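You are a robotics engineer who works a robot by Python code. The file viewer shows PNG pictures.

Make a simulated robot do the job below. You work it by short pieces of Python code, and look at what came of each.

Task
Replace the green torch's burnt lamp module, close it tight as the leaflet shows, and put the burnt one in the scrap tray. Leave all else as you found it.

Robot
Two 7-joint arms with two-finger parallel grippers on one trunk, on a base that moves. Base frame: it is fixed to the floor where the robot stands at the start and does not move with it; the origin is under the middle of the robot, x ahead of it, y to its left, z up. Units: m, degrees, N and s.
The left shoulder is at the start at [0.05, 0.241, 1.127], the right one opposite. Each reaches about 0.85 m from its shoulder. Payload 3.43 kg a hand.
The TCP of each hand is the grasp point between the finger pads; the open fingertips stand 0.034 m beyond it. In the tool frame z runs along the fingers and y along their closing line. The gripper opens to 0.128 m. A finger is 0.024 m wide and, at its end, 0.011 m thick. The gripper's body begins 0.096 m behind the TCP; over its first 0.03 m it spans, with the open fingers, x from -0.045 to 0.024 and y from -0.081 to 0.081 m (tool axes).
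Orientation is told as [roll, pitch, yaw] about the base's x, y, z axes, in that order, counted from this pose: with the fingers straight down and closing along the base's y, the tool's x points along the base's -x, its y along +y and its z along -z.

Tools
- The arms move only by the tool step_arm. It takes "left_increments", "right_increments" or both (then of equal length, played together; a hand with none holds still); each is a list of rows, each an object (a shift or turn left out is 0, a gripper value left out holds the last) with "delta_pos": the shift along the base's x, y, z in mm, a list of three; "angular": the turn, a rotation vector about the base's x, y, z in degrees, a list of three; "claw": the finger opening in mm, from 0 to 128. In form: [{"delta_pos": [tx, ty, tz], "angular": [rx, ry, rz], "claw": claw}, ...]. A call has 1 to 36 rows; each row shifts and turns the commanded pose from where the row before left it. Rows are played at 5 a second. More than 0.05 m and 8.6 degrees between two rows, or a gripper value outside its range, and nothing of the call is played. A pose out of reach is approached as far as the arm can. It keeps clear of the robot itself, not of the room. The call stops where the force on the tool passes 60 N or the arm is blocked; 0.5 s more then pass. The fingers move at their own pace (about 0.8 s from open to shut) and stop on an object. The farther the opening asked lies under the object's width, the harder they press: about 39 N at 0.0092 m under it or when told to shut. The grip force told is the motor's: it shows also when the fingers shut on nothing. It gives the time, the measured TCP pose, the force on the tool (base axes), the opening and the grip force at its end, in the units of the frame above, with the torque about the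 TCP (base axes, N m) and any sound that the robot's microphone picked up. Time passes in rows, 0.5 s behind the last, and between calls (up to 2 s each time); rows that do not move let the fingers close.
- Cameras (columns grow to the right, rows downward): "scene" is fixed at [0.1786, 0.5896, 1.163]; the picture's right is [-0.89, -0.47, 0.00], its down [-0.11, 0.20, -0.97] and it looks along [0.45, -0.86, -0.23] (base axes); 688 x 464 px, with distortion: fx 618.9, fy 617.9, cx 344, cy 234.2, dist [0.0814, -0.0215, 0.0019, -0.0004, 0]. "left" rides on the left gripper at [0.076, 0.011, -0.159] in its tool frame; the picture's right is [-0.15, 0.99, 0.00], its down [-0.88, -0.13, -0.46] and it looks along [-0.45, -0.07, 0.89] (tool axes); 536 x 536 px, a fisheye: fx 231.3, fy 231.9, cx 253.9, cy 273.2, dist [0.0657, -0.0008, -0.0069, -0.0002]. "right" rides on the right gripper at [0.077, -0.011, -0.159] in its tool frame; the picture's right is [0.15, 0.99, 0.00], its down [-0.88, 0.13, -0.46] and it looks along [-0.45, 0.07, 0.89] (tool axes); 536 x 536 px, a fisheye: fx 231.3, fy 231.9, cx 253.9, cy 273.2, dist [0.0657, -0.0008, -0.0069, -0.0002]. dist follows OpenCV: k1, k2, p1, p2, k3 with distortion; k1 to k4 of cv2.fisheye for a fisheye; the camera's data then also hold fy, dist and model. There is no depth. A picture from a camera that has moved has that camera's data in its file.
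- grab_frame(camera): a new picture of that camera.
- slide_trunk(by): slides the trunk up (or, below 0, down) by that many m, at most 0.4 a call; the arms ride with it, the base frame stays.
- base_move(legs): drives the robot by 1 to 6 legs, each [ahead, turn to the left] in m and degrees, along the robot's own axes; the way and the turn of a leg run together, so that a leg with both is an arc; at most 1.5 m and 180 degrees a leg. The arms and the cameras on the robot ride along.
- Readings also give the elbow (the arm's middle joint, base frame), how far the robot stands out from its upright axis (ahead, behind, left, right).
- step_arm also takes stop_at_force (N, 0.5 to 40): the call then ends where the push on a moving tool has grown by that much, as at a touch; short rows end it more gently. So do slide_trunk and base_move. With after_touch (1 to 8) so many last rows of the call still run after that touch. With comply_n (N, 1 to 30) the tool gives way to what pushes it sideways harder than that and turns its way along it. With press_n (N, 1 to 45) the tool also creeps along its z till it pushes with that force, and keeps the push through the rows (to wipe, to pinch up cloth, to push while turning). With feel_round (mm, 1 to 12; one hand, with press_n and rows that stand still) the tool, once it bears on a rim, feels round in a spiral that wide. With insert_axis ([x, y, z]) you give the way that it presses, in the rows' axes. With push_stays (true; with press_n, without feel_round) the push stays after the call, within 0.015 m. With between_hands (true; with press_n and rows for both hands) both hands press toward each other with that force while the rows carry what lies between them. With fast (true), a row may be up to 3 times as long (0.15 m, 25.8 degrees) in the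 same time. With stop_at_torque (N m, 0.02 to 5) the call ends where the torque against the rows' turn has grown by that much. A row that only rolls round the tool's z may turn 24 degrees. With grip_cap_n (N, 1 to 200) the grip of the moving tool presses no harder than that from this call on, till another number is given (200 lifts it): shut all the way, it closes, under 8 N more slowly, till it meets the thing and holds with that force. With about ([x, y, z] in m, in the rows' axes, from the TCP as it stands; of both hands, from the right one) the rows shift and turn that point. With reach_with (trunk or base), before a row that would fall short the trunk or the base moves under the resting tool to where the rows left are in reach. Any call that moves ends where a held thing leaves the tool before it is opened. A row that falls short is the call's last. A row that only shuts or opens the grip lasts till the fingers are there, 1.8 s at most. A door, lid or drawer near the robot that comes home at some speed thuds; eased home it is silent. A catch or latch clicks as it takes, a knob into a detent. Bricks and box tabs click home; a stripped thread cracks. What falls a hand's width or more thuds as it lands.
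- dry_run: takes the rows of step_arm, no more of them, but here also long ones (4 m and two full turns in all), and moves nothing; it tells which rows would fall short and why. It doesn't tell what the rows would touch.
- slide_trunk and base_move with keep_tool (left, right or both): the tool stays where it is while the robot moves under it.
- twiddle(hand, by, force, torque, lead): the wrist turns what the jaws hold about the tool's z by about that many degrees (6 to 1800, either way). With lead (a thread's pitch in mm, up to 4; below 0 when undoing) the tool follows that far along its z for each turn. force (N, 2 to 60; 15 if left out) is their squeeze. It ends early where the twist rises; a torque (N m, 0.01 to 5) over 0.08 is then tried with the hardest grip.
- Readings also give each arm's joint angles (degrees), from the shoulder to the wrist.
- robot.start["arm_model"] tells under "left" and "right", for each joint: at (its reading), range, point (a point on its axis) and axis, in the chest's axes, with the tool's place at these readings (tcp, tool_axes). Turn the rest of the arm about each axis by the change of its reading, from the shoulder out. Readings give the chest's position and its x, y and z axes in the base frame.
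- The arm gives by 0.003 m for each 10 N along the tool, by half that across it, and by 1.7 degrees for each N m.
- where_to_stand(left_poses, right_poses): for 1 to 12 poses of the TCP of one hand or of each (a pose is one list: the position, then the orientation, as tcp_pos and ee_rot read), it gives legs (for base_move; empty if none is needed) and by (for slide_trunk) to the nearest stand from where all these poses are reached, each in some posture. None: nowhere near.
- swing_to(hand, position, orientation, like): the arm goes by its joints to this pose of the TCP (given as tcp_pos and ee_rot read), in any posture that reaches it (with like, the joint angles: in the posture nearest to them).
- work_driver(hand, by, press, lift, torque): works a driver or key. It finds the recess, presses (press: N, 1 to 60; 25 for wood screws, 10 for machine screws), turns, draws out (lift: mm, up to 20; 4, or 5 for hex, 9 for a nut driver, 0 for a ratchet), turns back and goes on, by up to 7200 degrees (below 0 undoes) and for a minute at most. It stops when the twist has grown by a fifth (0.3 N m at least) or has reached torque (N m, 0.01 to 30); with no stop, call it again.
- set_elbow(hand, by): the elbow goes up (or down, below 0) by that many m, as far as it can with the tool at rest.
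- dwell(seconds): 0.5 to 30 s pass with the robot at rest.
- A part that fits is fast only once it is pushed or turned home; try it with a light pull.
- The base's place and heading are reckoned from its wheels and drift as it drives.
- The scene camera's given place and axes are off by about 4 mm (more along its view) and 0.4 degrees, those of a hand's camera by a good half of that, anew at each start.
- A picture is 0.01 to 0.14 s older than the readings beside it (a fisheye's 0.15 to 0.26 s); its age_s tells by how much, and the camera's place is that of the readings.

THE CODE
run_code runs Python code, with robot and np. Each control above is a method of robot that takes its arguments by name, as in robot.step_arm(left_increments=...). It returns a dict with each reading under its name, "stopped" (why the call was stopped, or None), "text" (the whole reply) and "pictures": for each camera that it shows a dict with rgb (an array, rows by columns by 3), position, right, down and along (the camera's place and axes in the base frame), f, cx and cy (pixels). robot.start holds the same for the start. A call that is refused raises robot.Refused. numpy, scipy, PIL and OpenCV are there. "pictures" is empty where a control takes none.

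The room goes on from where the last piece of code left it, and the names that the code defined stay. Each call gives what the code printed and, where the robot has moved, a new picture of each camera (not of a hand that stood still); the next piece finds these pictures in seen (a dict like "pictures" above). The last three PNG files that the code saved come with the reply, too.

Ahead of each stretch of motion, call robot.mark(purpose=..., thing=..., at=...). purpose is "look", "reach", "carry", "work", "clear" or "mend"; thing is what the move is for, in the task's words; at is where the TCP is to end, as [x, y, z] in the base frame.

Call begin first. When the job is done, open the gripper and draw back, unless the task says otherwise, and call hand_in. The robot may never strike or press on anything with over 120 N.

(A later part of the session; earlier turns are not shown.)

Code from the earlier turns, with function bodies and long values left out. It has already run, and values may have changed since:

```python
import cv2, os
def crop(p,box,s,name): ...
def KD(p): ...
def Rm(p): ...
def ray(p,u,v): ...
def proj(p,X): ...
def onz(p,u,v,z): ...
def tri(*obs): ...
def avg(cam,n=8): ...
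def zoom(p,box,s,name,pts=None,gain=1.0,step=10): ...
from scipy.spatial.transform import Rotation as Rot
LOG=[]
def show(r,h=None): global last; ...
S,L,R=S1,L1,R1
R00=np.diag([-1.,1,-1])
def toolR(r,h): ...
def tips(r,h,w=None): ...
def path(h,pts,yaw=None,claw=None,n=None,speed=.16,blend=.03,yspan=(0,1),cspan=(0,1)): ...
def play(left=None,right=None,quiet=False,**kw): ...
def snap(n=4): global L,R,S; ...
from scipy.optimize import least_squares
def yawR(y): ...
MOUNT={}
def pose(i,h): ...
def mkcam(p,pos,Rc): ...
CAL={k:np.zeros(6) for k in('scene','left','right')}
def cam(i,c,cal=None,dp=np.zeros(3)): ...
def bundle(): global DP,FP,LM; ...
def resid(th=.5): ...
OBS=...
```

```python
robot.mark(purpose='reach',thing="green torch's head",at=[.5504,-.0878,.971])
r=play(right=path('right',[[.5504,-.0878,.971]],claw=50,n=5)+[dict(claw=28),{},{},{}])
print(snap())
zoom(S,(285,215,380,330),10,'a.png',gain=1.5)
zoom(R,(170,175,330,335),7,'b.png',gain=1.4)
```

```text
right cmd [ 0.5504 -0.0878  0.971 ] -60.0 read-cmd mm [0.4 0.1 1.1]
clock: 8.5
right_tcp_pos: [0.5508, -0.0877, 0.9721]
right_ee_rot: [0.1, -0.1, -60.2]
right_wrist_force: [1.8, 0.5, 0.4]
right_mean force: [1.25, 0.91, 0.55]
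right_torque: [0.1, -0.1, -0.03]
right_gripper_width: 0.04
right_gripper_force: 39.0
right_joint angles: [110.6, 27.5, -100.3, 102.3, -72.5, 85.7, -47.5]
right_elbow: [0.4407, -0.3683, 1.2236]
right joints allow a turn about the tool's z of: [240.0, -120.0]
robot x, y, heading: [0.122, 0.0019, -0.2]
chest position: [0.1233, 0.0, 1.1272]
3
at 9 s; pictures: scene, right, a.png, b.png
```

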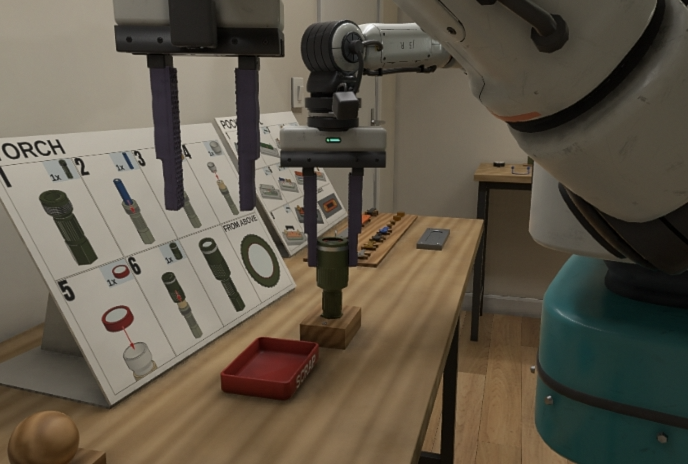

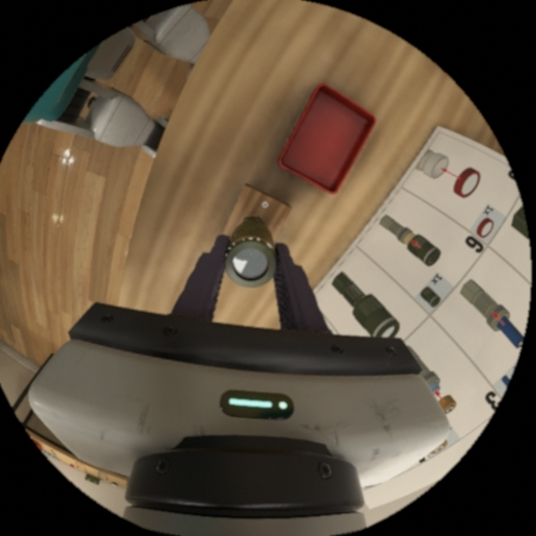

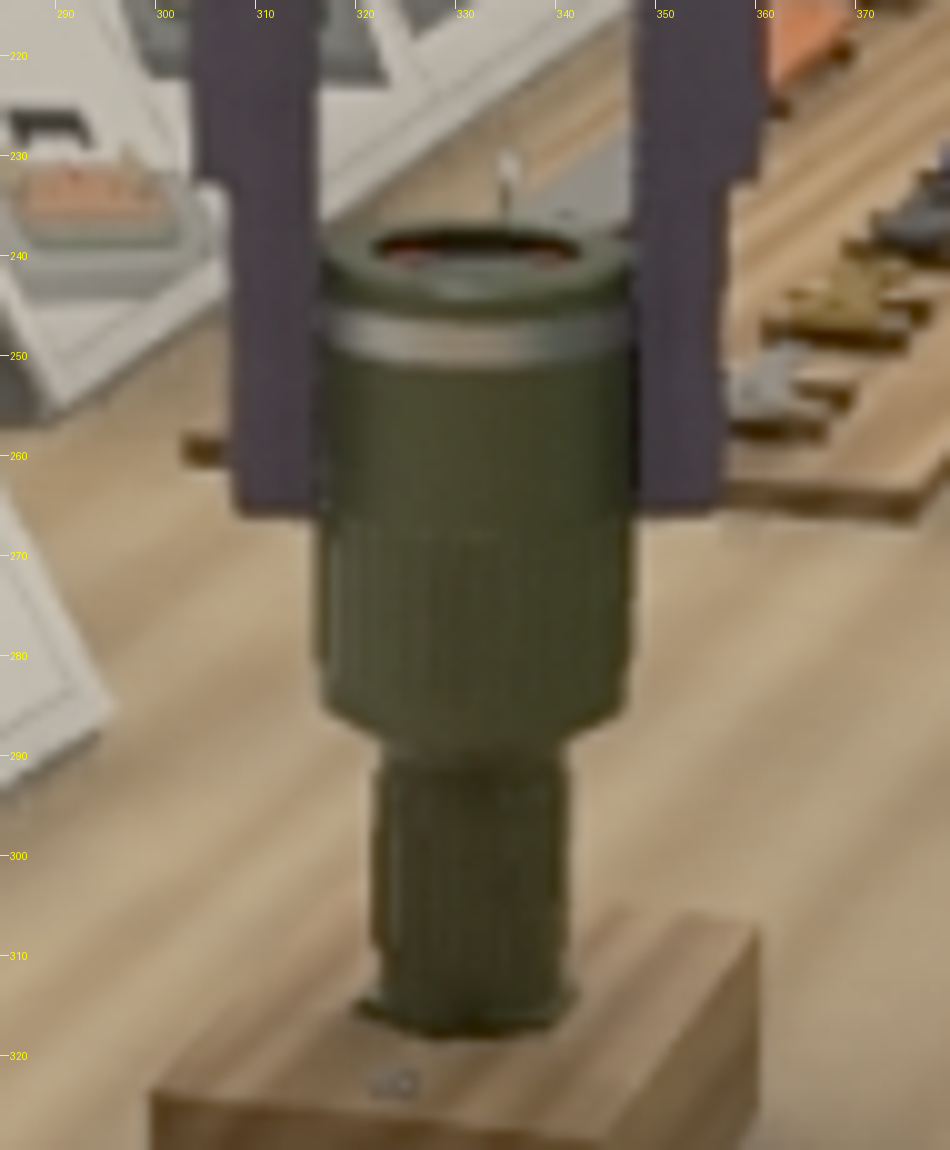

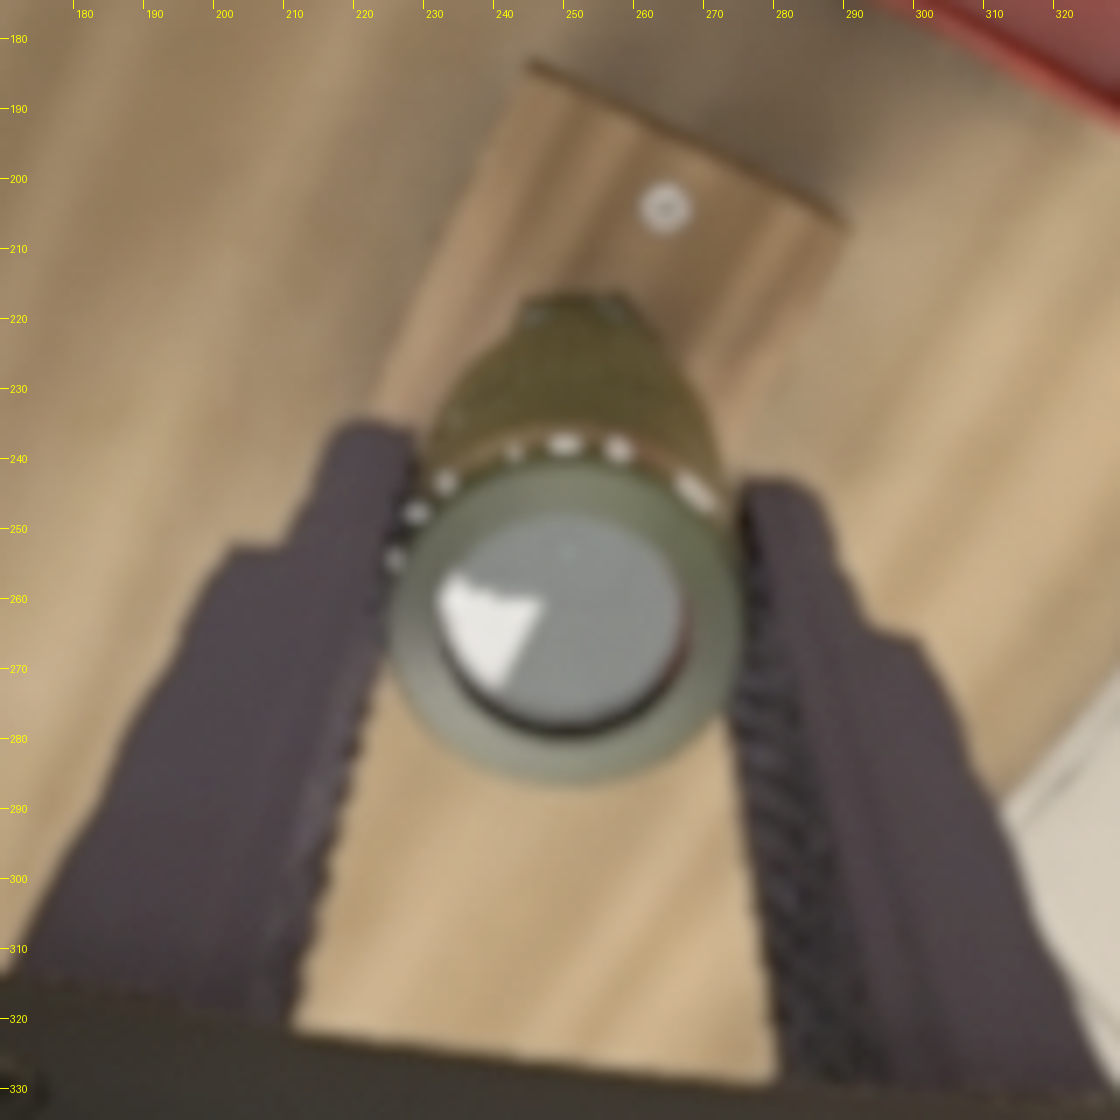

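```python
robot.mark(purpose='work',thing="green torch's head",at=[.551,-.0875,.978])
r=play(right=path('right',[[.551,-.0875,.9716]],yaw=40,n=8)+[{},{}])
print(snap())
zoom(S,(285,215,380,330),10,'a.png',gain=1.5)
zoom(R,(170,175,330,335),7,'b.png',gain=1.4)
```

```text
right cmd [ 0.551  -0.0875  0.9716] 40.0 read-cmd mm [ 1.4 -0.5  0.2]
clock: 10.7
right_tcp_pos: [0.5524, -0.088, 0.9718]
right_ee_rot: [0.0, -0.3, 40.0]
right_wrist_force: [1.1, 2.1, 0.3]
right_mean force: [1.96, 2.16, -0.03]
right_torque: [0.11, -0.21, -0.03]
right_gripper_width: 0.04
right_gripper_force: 38.7
right_joint angles: [104.4, 28.1, -92.9, 102.1, -76.9, 90.9, -146.4]
right_elbow: [0.4487, -0.3681, 1.1979]
right joints allow a turn about the tool's z of: [350.0, -20.0]
robot x, y, heading: [0.122, 0.0019, -0.2]
chest position: [0.1234, 0.0, 1.1277]
4
at 11 s; pictures: scene, right, a.png, b.png
```

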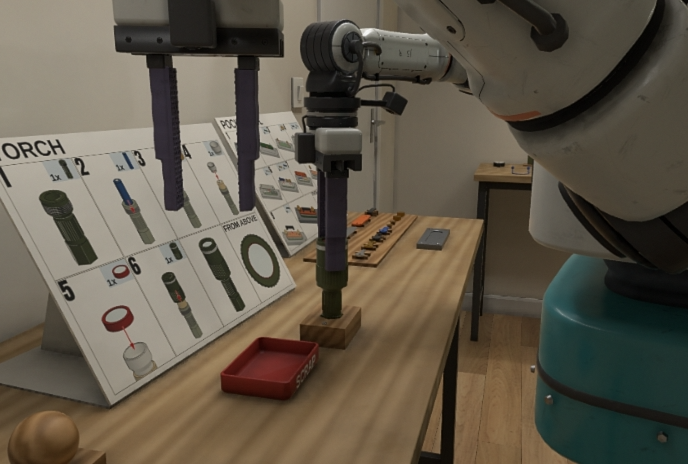

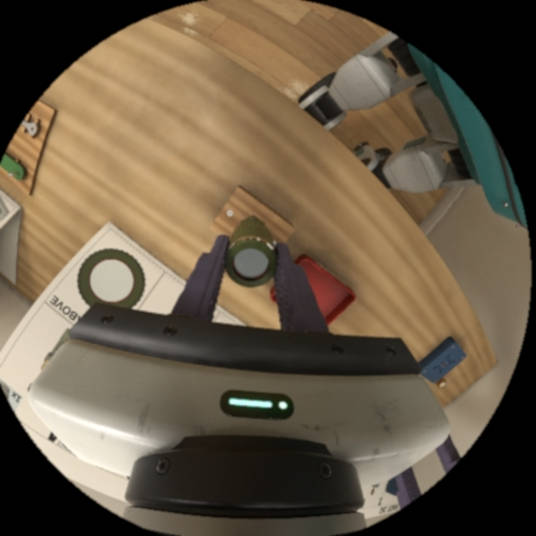

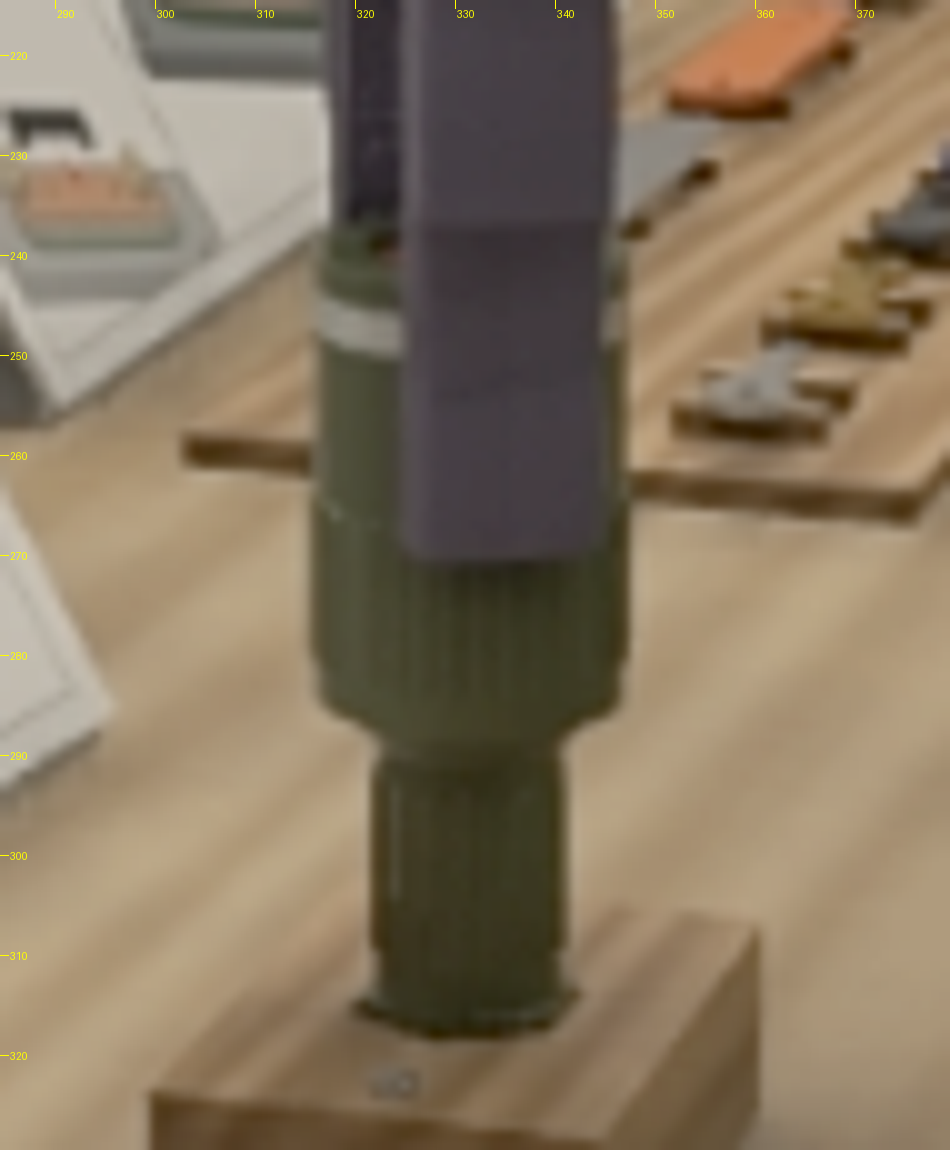

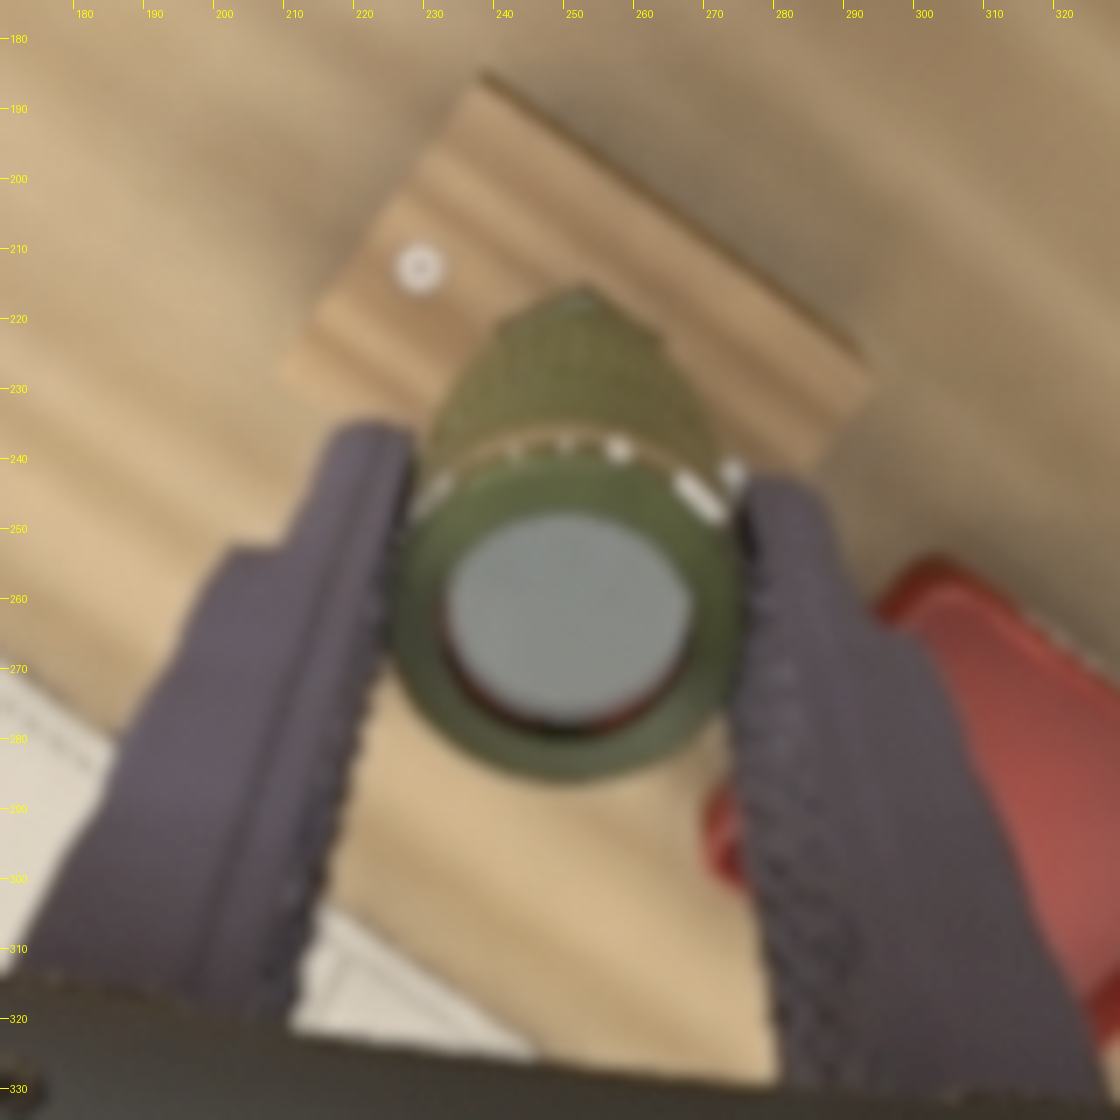

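```python
def shift(a,b,box,init=(0,0)):
    g=lambda p:cv2.GaussianBlur(p['rgb'].astype(np.float32),(0,0),.6)
    A,B=g(a),g(b); from scipy.ndimage import map_coordinates as mc
    v,u=np.mgrid[box[1]:box[3],box[0]:box[2]]; t=A[box[1]:box[3],box[0]:box[2]]
    m=40; x0,y0=max(0,box[0]-m),max(0,box[1]-m); Bc=B[y0:box[3]+m,x0:box[2]+m].astype(float)
    def f(x): return (np.stack([mc(Bc[...,k],[v+x[1]-y0,u+x[0]-x0],order=3) for k in range(3)],-1)*x[2]-t).ravel()
    return least_squares(f,[init[0]+.01,init[1]+.01,1],loss='soft_l1',f_scale=3).x[:2]
print('head',shift(LOG[2][1],LOG[4][1],(312,278,351,291)),'body',shift(LOG[2][1],LOG[4][1],(318,303,345,320)))
rows=[dict(claw=51)]+path('right',[[.5513,-.087,.9716]],yaw=-270,n=16)+[dict(claw=28)]
r=play(right=rows)
print(snap(2))
r=play(right=path('right',[[.5513,-.087,.9736]],yaw=40,n=17)+[{},{}])
print(snap())
print('head',shift(LOG[2][1],S,(312,278,351,291),(0,-2)),'body',shift(LOG[2][1],S,(318,303,345,320)))
zoom(S,(285,215,380,330),10,'a.png',gain=1.5)
zoom(R,(170,175,330,335),7,'b.png',gain=1.4)
```

```text
head [ 0.3114 -0.4434] body [ 0.1235 -0.0602]
right cmd [ 0.5513 -0.087   0.9716] -270.0 read-cmd mm [ 0.6 -0.1  0.1]
clock: 15.6
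right_tcp_pos: [0.5519, -0.0871, 0.9717]
right_ee_rot: [-0.1, -0.1, 90.4]
right_wrist_force: [-0.7, 0.2, 0.2]
right_torque: [0.01, -0.03, -0.01]
right_gripper_width: 0.0405
right_gripper_force: 38.8
right_joint angles: [131.8, 18.9, -126.9, 102.1, -52.5, 66.2, 151.5]
right_elbow: [0.4036, -0.3267, 1.3172]
right joints allow a turn about the tool's z of: [40.0, -330.0]
robot x, y, heading: [0.122, 0.0019, -0.2]
chest position: [0.1232, -0.0001, 1.1268]
5
right cmd [ 0.5513 -0.087   0.9736] 40.0 read-cmd mm [ 1.5 -0.3 -0.4]
clock: 19.5
right_tcp_pos: [0.5528, -0.0873, 0.9732]
right_ee_rot: [0.2, 0.3, 40.0]
right_wrist_force: [-1.6, -0.3, 0.3]
right_mean force: [-1.92, -0.36, 0.28]
right_torque: [-0.09, 0.08, -0.04]
right_gripper_width: 0.0405
right_gripper_force: 39.0
right_joint angles: [104.2, 27.6, -92.5, 101.2, -76.5, 91.8, -146.7]
right_elbow: [0.4482, -0.3691, 1.1923]
right joints allow a turn about the tool's z of: [350.0, -20.0]
robot x, y, heading: [0.122, 0.0019, -0.2]
chest position: [0.1245, 0.0002, 1.1263]
6
head [-0.6563 -1.191 ] body [-0.2244 -0.0063]
at 20 s; pictures: scene, a.png, b.png
```

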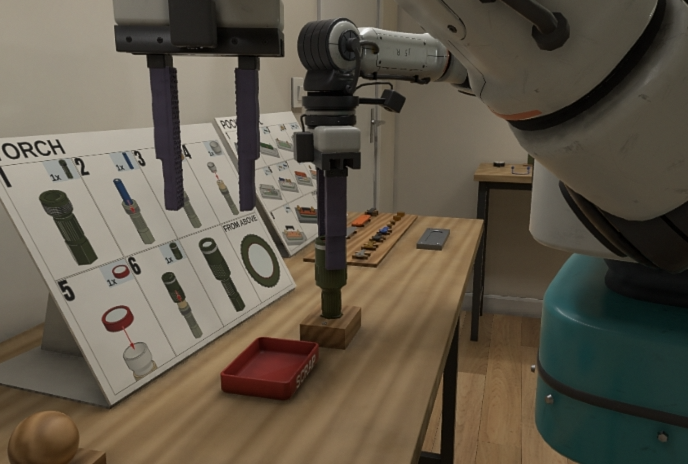

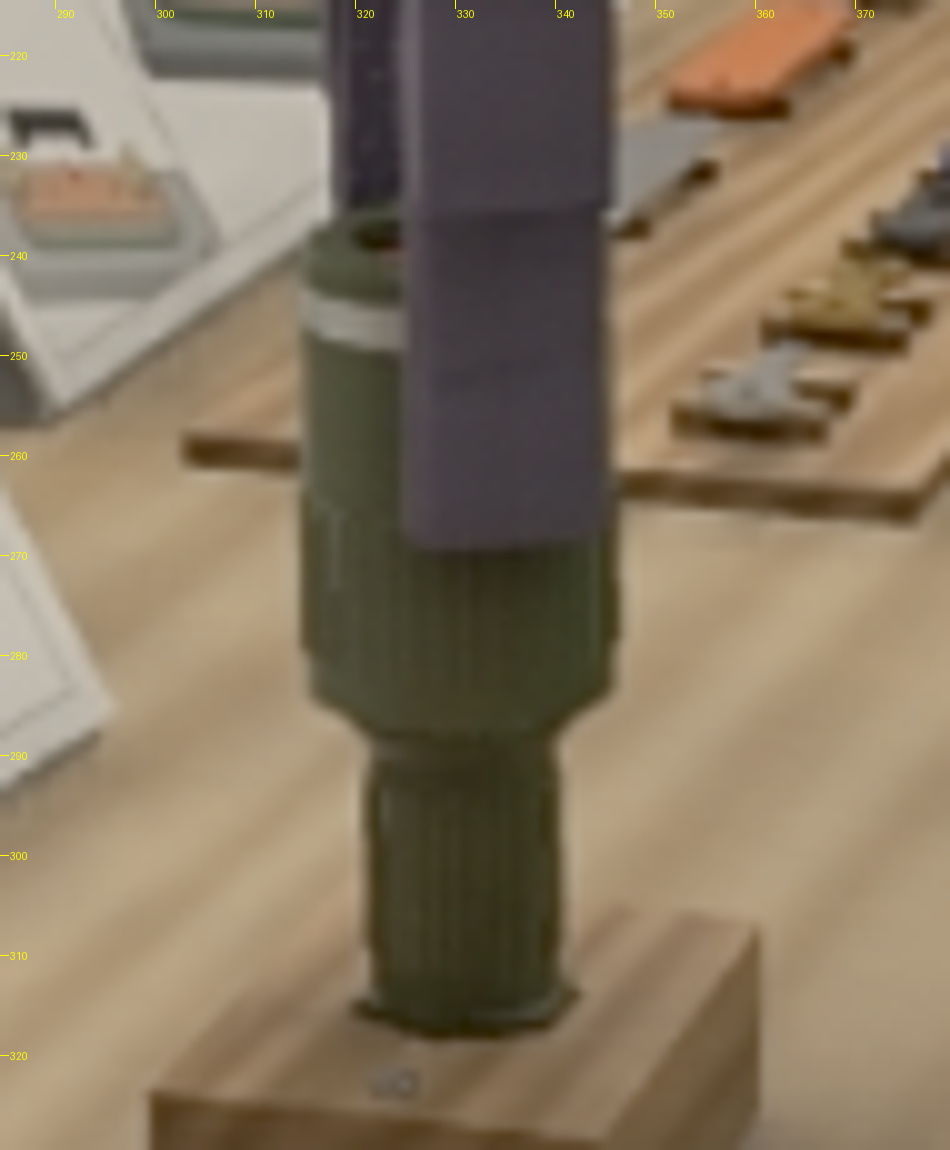

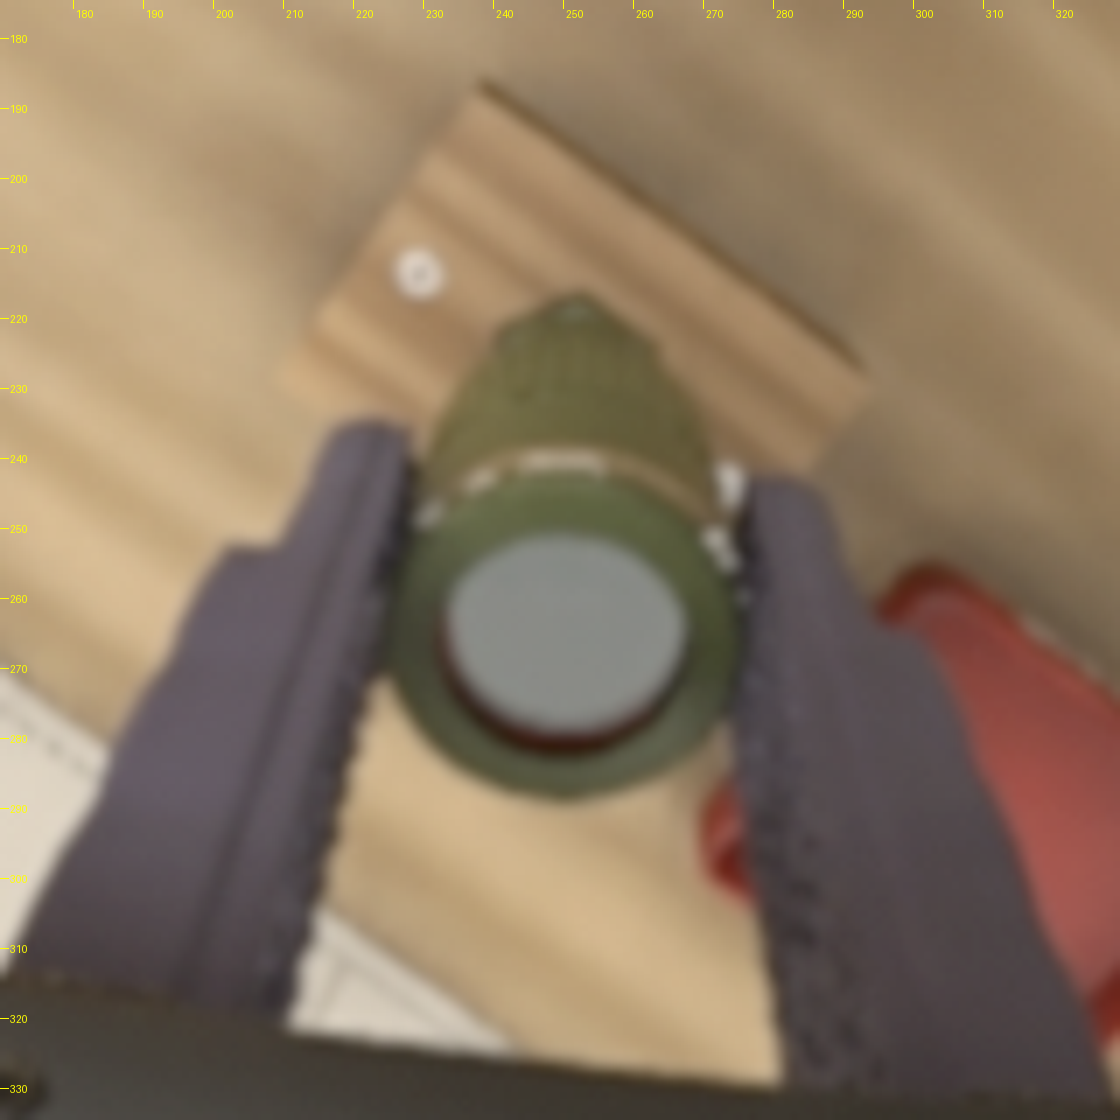

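```python
rows=[dict(claw=51)]+path('right',[[.5509,-.0868,.9728]],yaw=-270,n=16)+[dict(claw=28)]
r=play(right=rows)
print(snap(2))
r=play(right=path('right',[[.5509,-.0868,.9758]],yaw=40,n=17)+[{},{}])
print(snap())
print('head',shift(LOG[2][1],S,(312,278,351,291),(0,-2)),'body',shift(LOG[2][1],S,(318,303,345,320)))
zoom(S,(285,215,380,330),10,'a.png',gain=1.5)
zoom(R,(170,175,330,335),7,'b.png',gain=1.4)
```

```text
right cmd [ 0.5509 -0.0868  0.9728] -270.0 read-cmd mm [ 0.3 -1.  -1.4]
clock: 24.4
right_tcp_pos: [0.5512, -0.0878, 0.9714]
right_ee_rot: [0.0, -0.2, 90.4]
right_wrist_force: [0.6, 0.4, 0.5]
right_torque: [-0.03, 0.02, 0.02]
right_gripper_width: 0.0408
right_gripper_force: 39.4
right_joint angles: [131.1, 19.4, -125.9, 102.0, -53.1, 66.9, 151.9]
right_elbow: [0.4034, -0.3287, 1.3131]
right joints allow a turn about the tool's z of: [40.0, -330.0]
robot x, y, heading: [0.122, 0.0019, -0.2]
chest position: [0.1242, -0.0004, 1.1266]
7
right cmd [ 0.5509 -0.0868  0.9758] 40.0 read-cmd mm [ 1.7  0.6 -2.9]
clock: 28.3
right_tcp_pos: [0.5526, -0.0862, 0.9729]
right_ee_rot: [0.3, 0.2, 40.0]
right_wrist_force: [-2.3, -0.5, -2.9]
right_mean force: [-1.6, 0.28, -3.16]
right_torque: [-0.02, 0.13, -0.04]
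right_gripper_width: 0.0408
right_gripper_force: 38.7
right_joint angles: [104.2, 27.8, -92.3, 101.3, -76.5, 91.8, -146.6]
right_elbow: [0.4487, -0.3694, 1.194]
right joints allow a turn about the tool's z of: [350.0, -20.0]
robot x, y, heading: [0.122, 0.0019, -0.2]
chest position: [0.1259, -0.0008, 1.1269]
8
head [-0.4027 -1.8345] body [-0.1349 -0.0338]
at 28 s; pictures: scene, a.png, b.png
```

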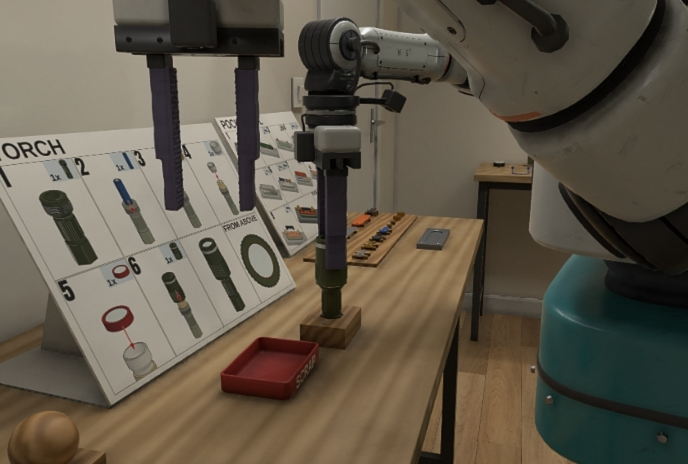

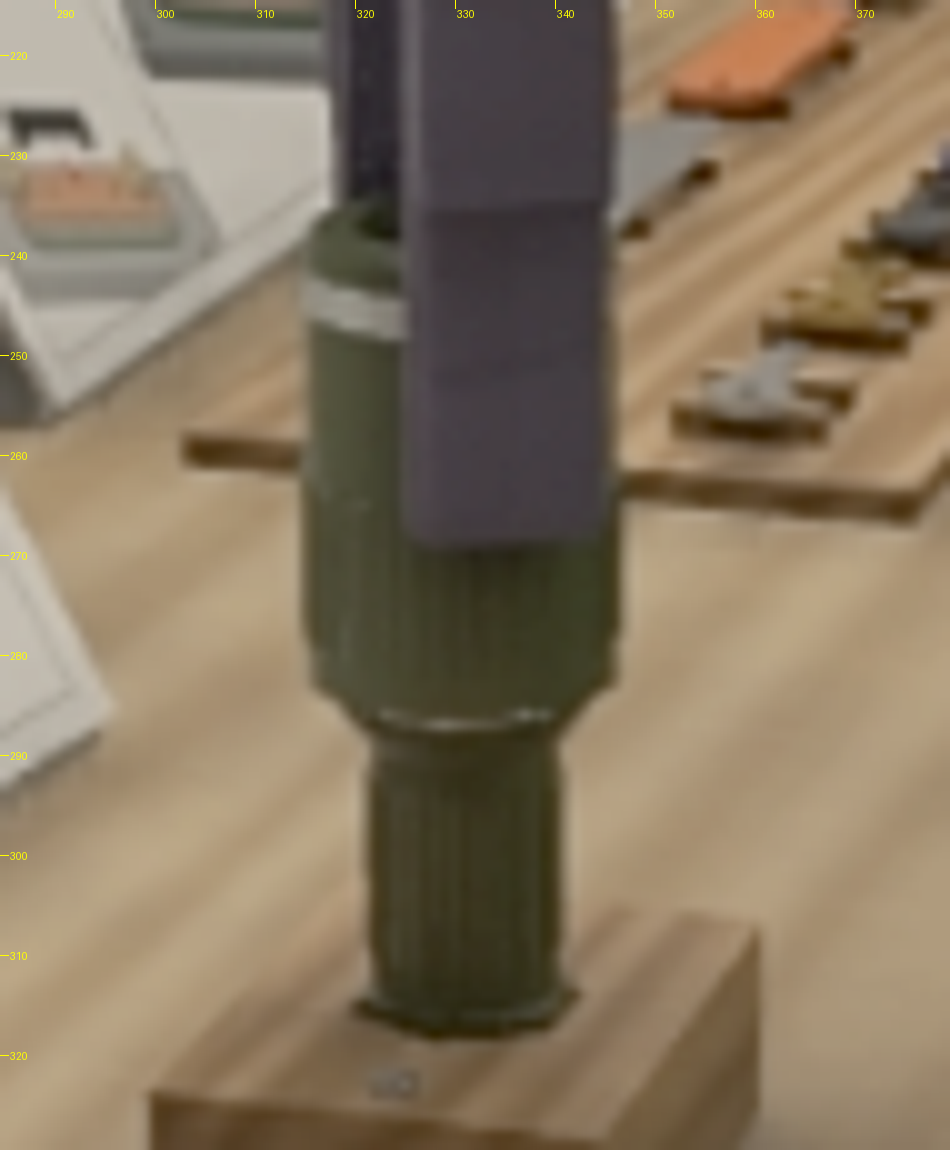

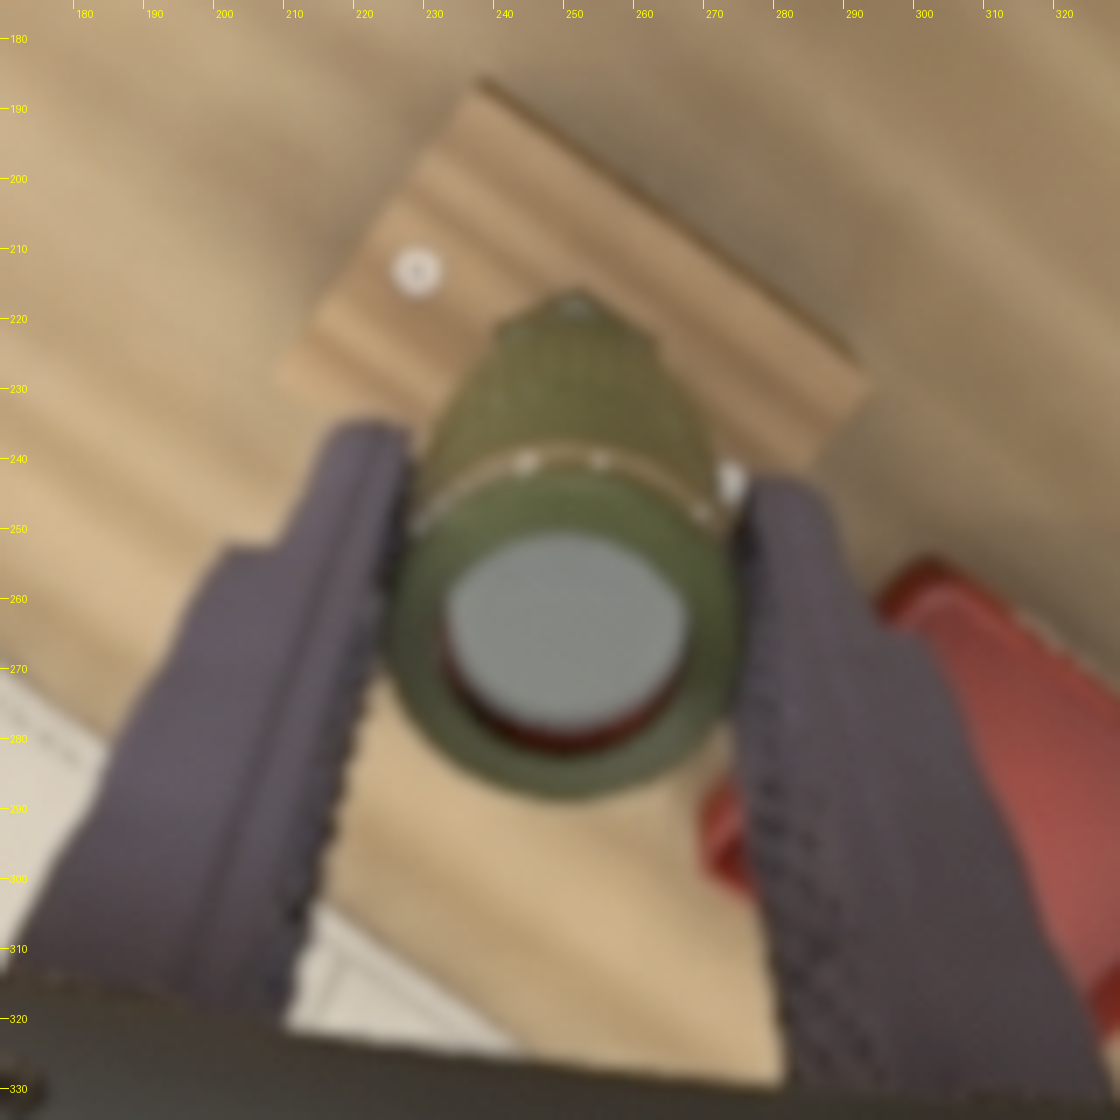

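```python
def toolcam(h,p):
    cal=CAL[h]; return mkcam(p,MOUNT[h][0]+cal[:3],Rot.from_rotvec(cal[3:]).as_matrix()@MOUNT[h][1])
print(proj(toolcam('right',R),[[0,0,.003],[0,0,.002],[0,0,.001],[.001,0,.002]]))
for i in range(2,9):
    e=LOG[i]; print(i,pose(i,'right')[0],e[4]['right']['p'],pose(i,'left')[0],e[0]['chest position'],e[0]['chest axes'][2], shift(LOG[2][1],e[1],(230,190,262,216)))
zoom(LOG[5][3],(170,175,330,335),7,'a.png',gain=1.4)
zoom(LOG[7][3],(170,175,330,335),7,'b.png',gain=1.4)
zoom(LOG[7][1],(285,215,380,330),10,'c.png',gain=1.5)
```

```text
[[250.2244 265.4103]
 [250.2086 265.9638]
 [250.1925 266.5229]
 [250.3911 264.8108]]
2 [ 0.5527 -0.0876  1.0156] [ 0.552 -0.088  1.015] [0.5307 0.1708 1.0902] [0.1232, -0.0001, 1.1272] [0.0, 0.0, 1.0] [-0.  0.]
3 [ 0.5505 -0.0876  0.9718] [ 0.5504 -0.0878  0.971 ] [0.5307 0.1708 1.0901] [0.1233, 0.0, 1.1272] [0.0001, 0.0001, 1.0] [-0.0189  0.0244]
4 [ 0.5525 -0.0876  0.9719] [ 0.551  -0.0875  0.9716] [0.531  0.1711 1.0899] [0.1234, 0.0, 1.1277] [0.0002, 0.0002, 1.0] [-0.1332 -0.0143]
5 [ 0.5518 -0.0876  0.9721] [ 0.5513 -0.087   0.9716] [0.5308 0.171  1.0901] [0.1232, -0.0001, 1.1268] [0.0, 0.0, 1.0] [-0.0735 -0.0221]
6 [ 0.5529 -0.0868  0.9736] [ 0.5513 -0.087   0.9736] [0.5307 0.171  1.0902] [0.1245, 0.0002, 1.1263] [-0.0002, -0.0001, 1.0] [-0.0632  0.0123]
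7 [ 0.5511 -0.0877  0.972 ] [ 0.5509 -0.0868  0.9728] [0.5309 0.171  1.0901] [0.1242, -0.0004, 1.1266] [0.0, 0.0, 1.0] [-0.0767 -0.0148]
8 [ 0.5513 -0.0865  0.9734] [ 0.5509 -0.0868  0.9758] [0.5309 0.1709 1.0901] [0.1259, -0.0008, 1.1269] [0.0, -0.0001, 1.0] [-0.0937 -0.0076]
at 28 s; pictures: a.png, b.png, c.png
```

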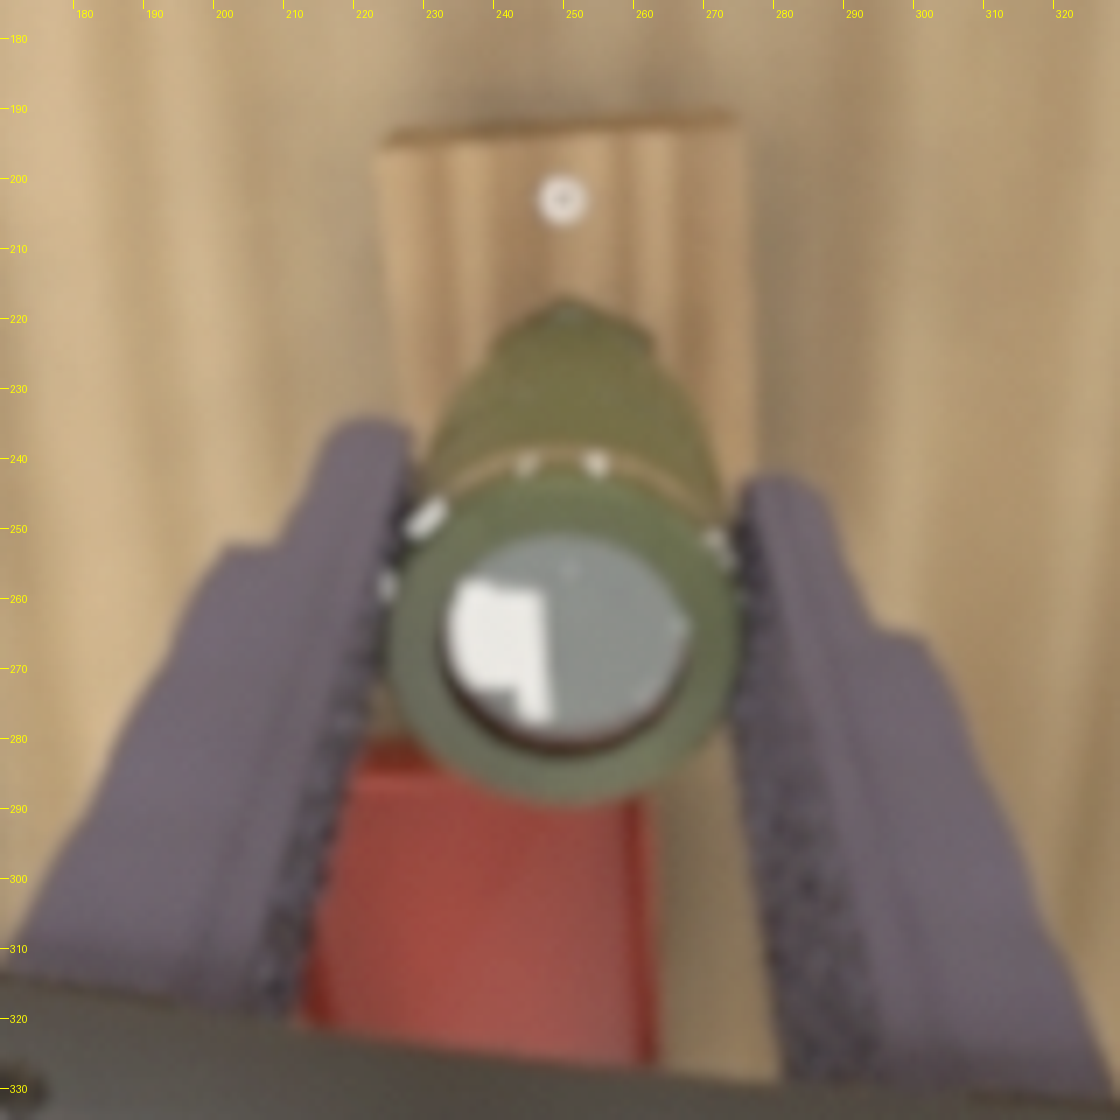

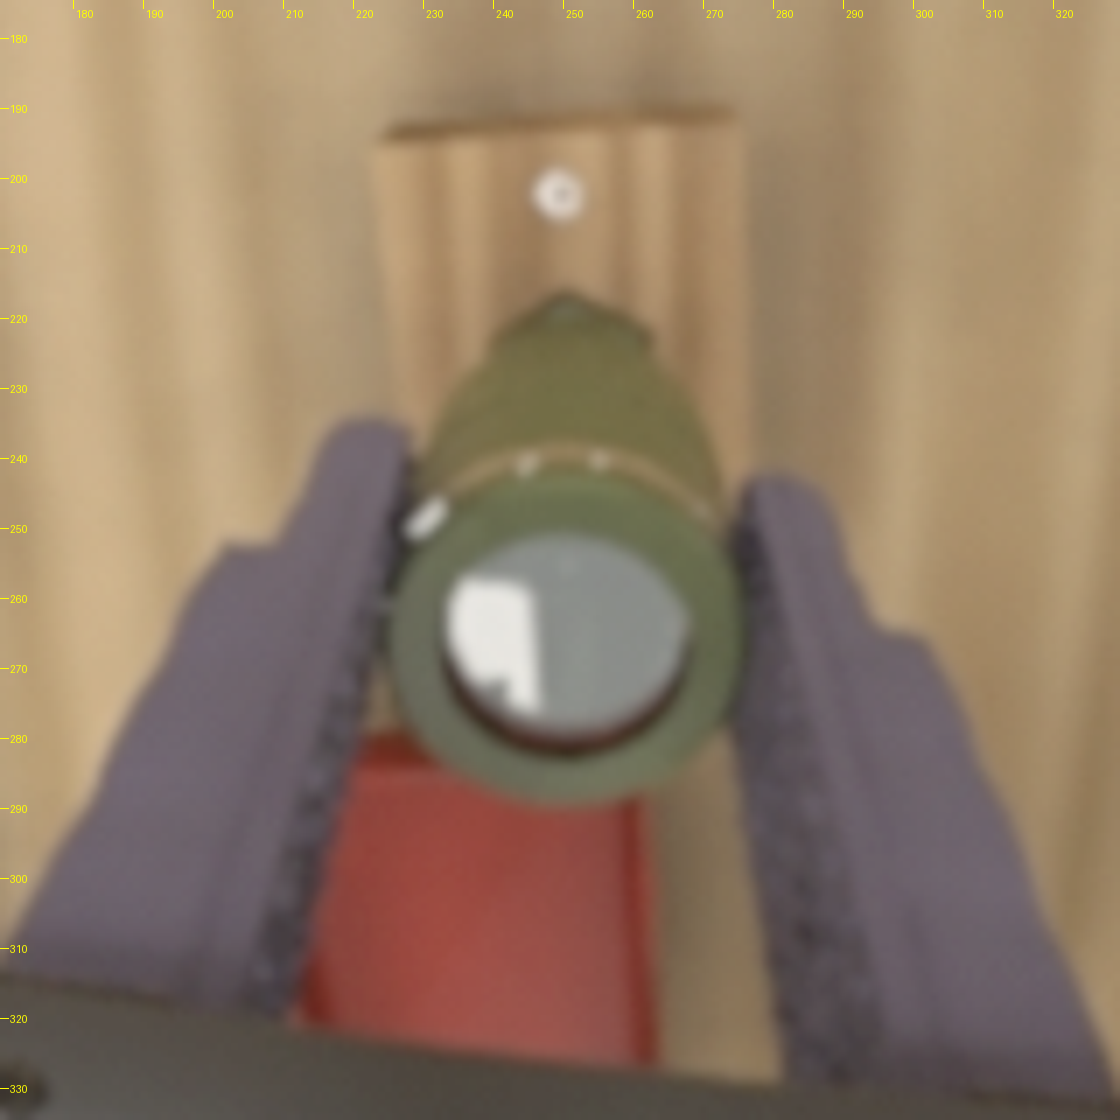

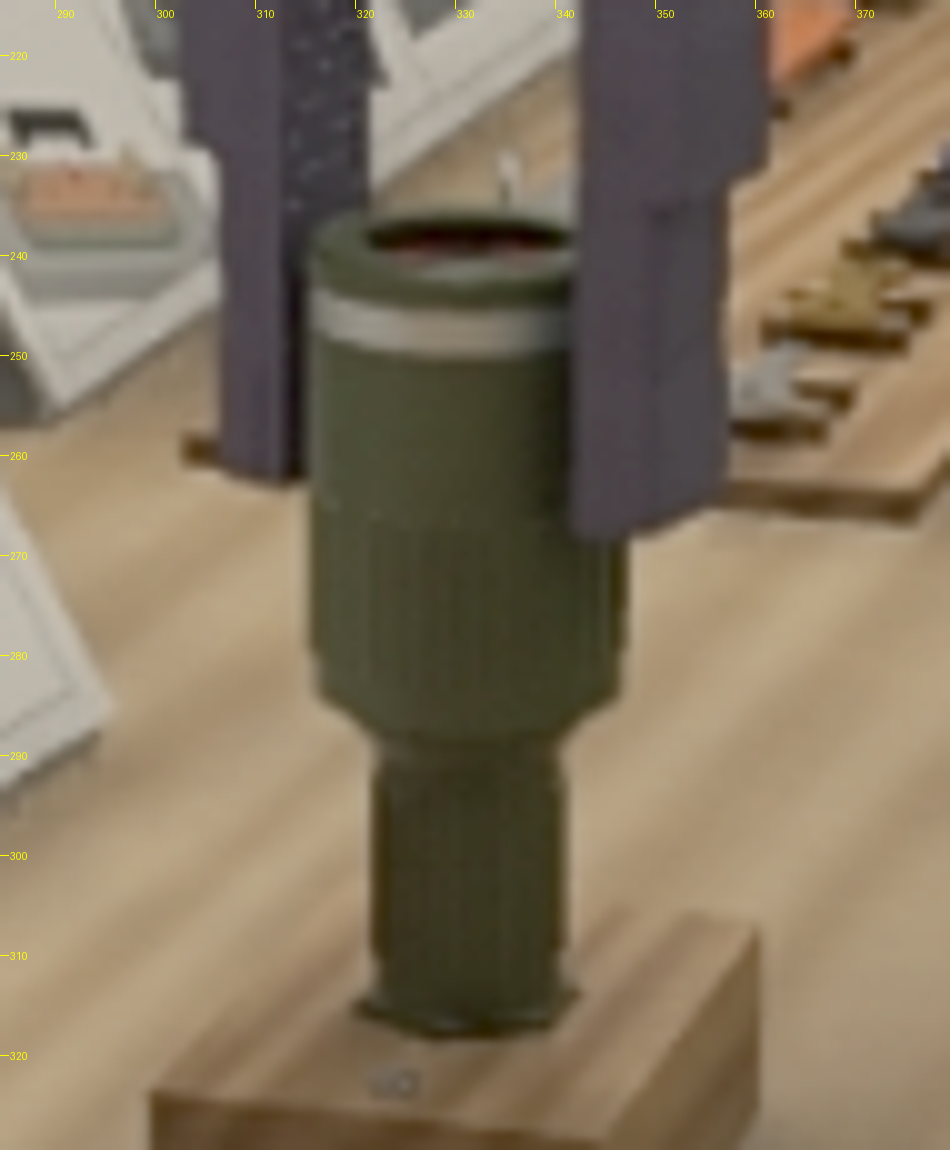

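```python
rows=[dict(claw=51)]+path('right',[[.5509,-.0868,.9758]],yaw=-270,n=16)+[dict(claw=28)]
r=play(right=rows)
print(snap(2))
r=play(right=path('right',[[.5504,-.0870,.9788]],yaw=40,n=17)+[{},{}])
print(snap())
print('head',shift(LOG[8][1],S,(310,234,323,252),(0,-1)),'body',shift(LOG[2][1],S,(318,303,345,320)))
zoom(S,(285,215,380,330),10,'a.png',gain=1.5)
zoom(R,(170,175,330,335),7,'b.png',gain=1.4)
```

```text
right cmd [ 0.5509 -0.0868  0.9758] -270.0 read-cmd mm [ 1.3  0.  -1.3]
clock: 33.2
right_tcp_pos: [0.5522, -0.0868, 0.9745]
right_ee_rot: [-0.2, -0.2, 89.9]
right_wrist_force: [0.0, 0.4, 0.6]
right_torque: [-0.03, 0.02, -0.01]
right_gripper_width: 0.0403
right_gripper_force: 39.6
right_joint angles: [131.0, 19.7, -125.4, 101.8, -53.4, 67.5, 152.4]
right_elbow: [0.4075, -0.3324, 1.3142]
right joints allow a turn about the tool's z of: [40.0, -330.0]
robot x, y, heading: [0.122, 0.0019, -0.2]
chest position: [0.1259, -0.0007, 1.1269]
9
right cmd [ 0.5504 -0.087   0.9788] 40.0 read-cmd mm [ 2.  -1.2 -1.2]
clock: 37.7
right_tcp_pos: [0.5524, -0.0882, 0.9776]
right_ee_rot: [0.2, -0.2, 40.0]
right_wrist_force: [1.0, 1.5, -3.7]
right_mean force: [-0.16, -0.06, -1.76]
right_torque: [0.1, -0.08, 0.0]
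right_gripper_width: 0.0402
right_gripper_force: 39.3
right_joint angles: [103.6, 28.1, -90.8, 101.7, -77.0, 92.9, -146.2]
right_elbow: [0.4504, -0.3705, 1.1924]
right joints allow a turn about the tool's z of: [350.0, -20.0]
robot x, y, heading: [0.122, 0.0019, -0.2]
chest position: [0.1262, -0.0007, 1.1268]
10
head [ 0.5989 -1.5979] body [ 0.0339 -0.1345]
at 38 s; pictures: scene, right, a.png, b.png
```

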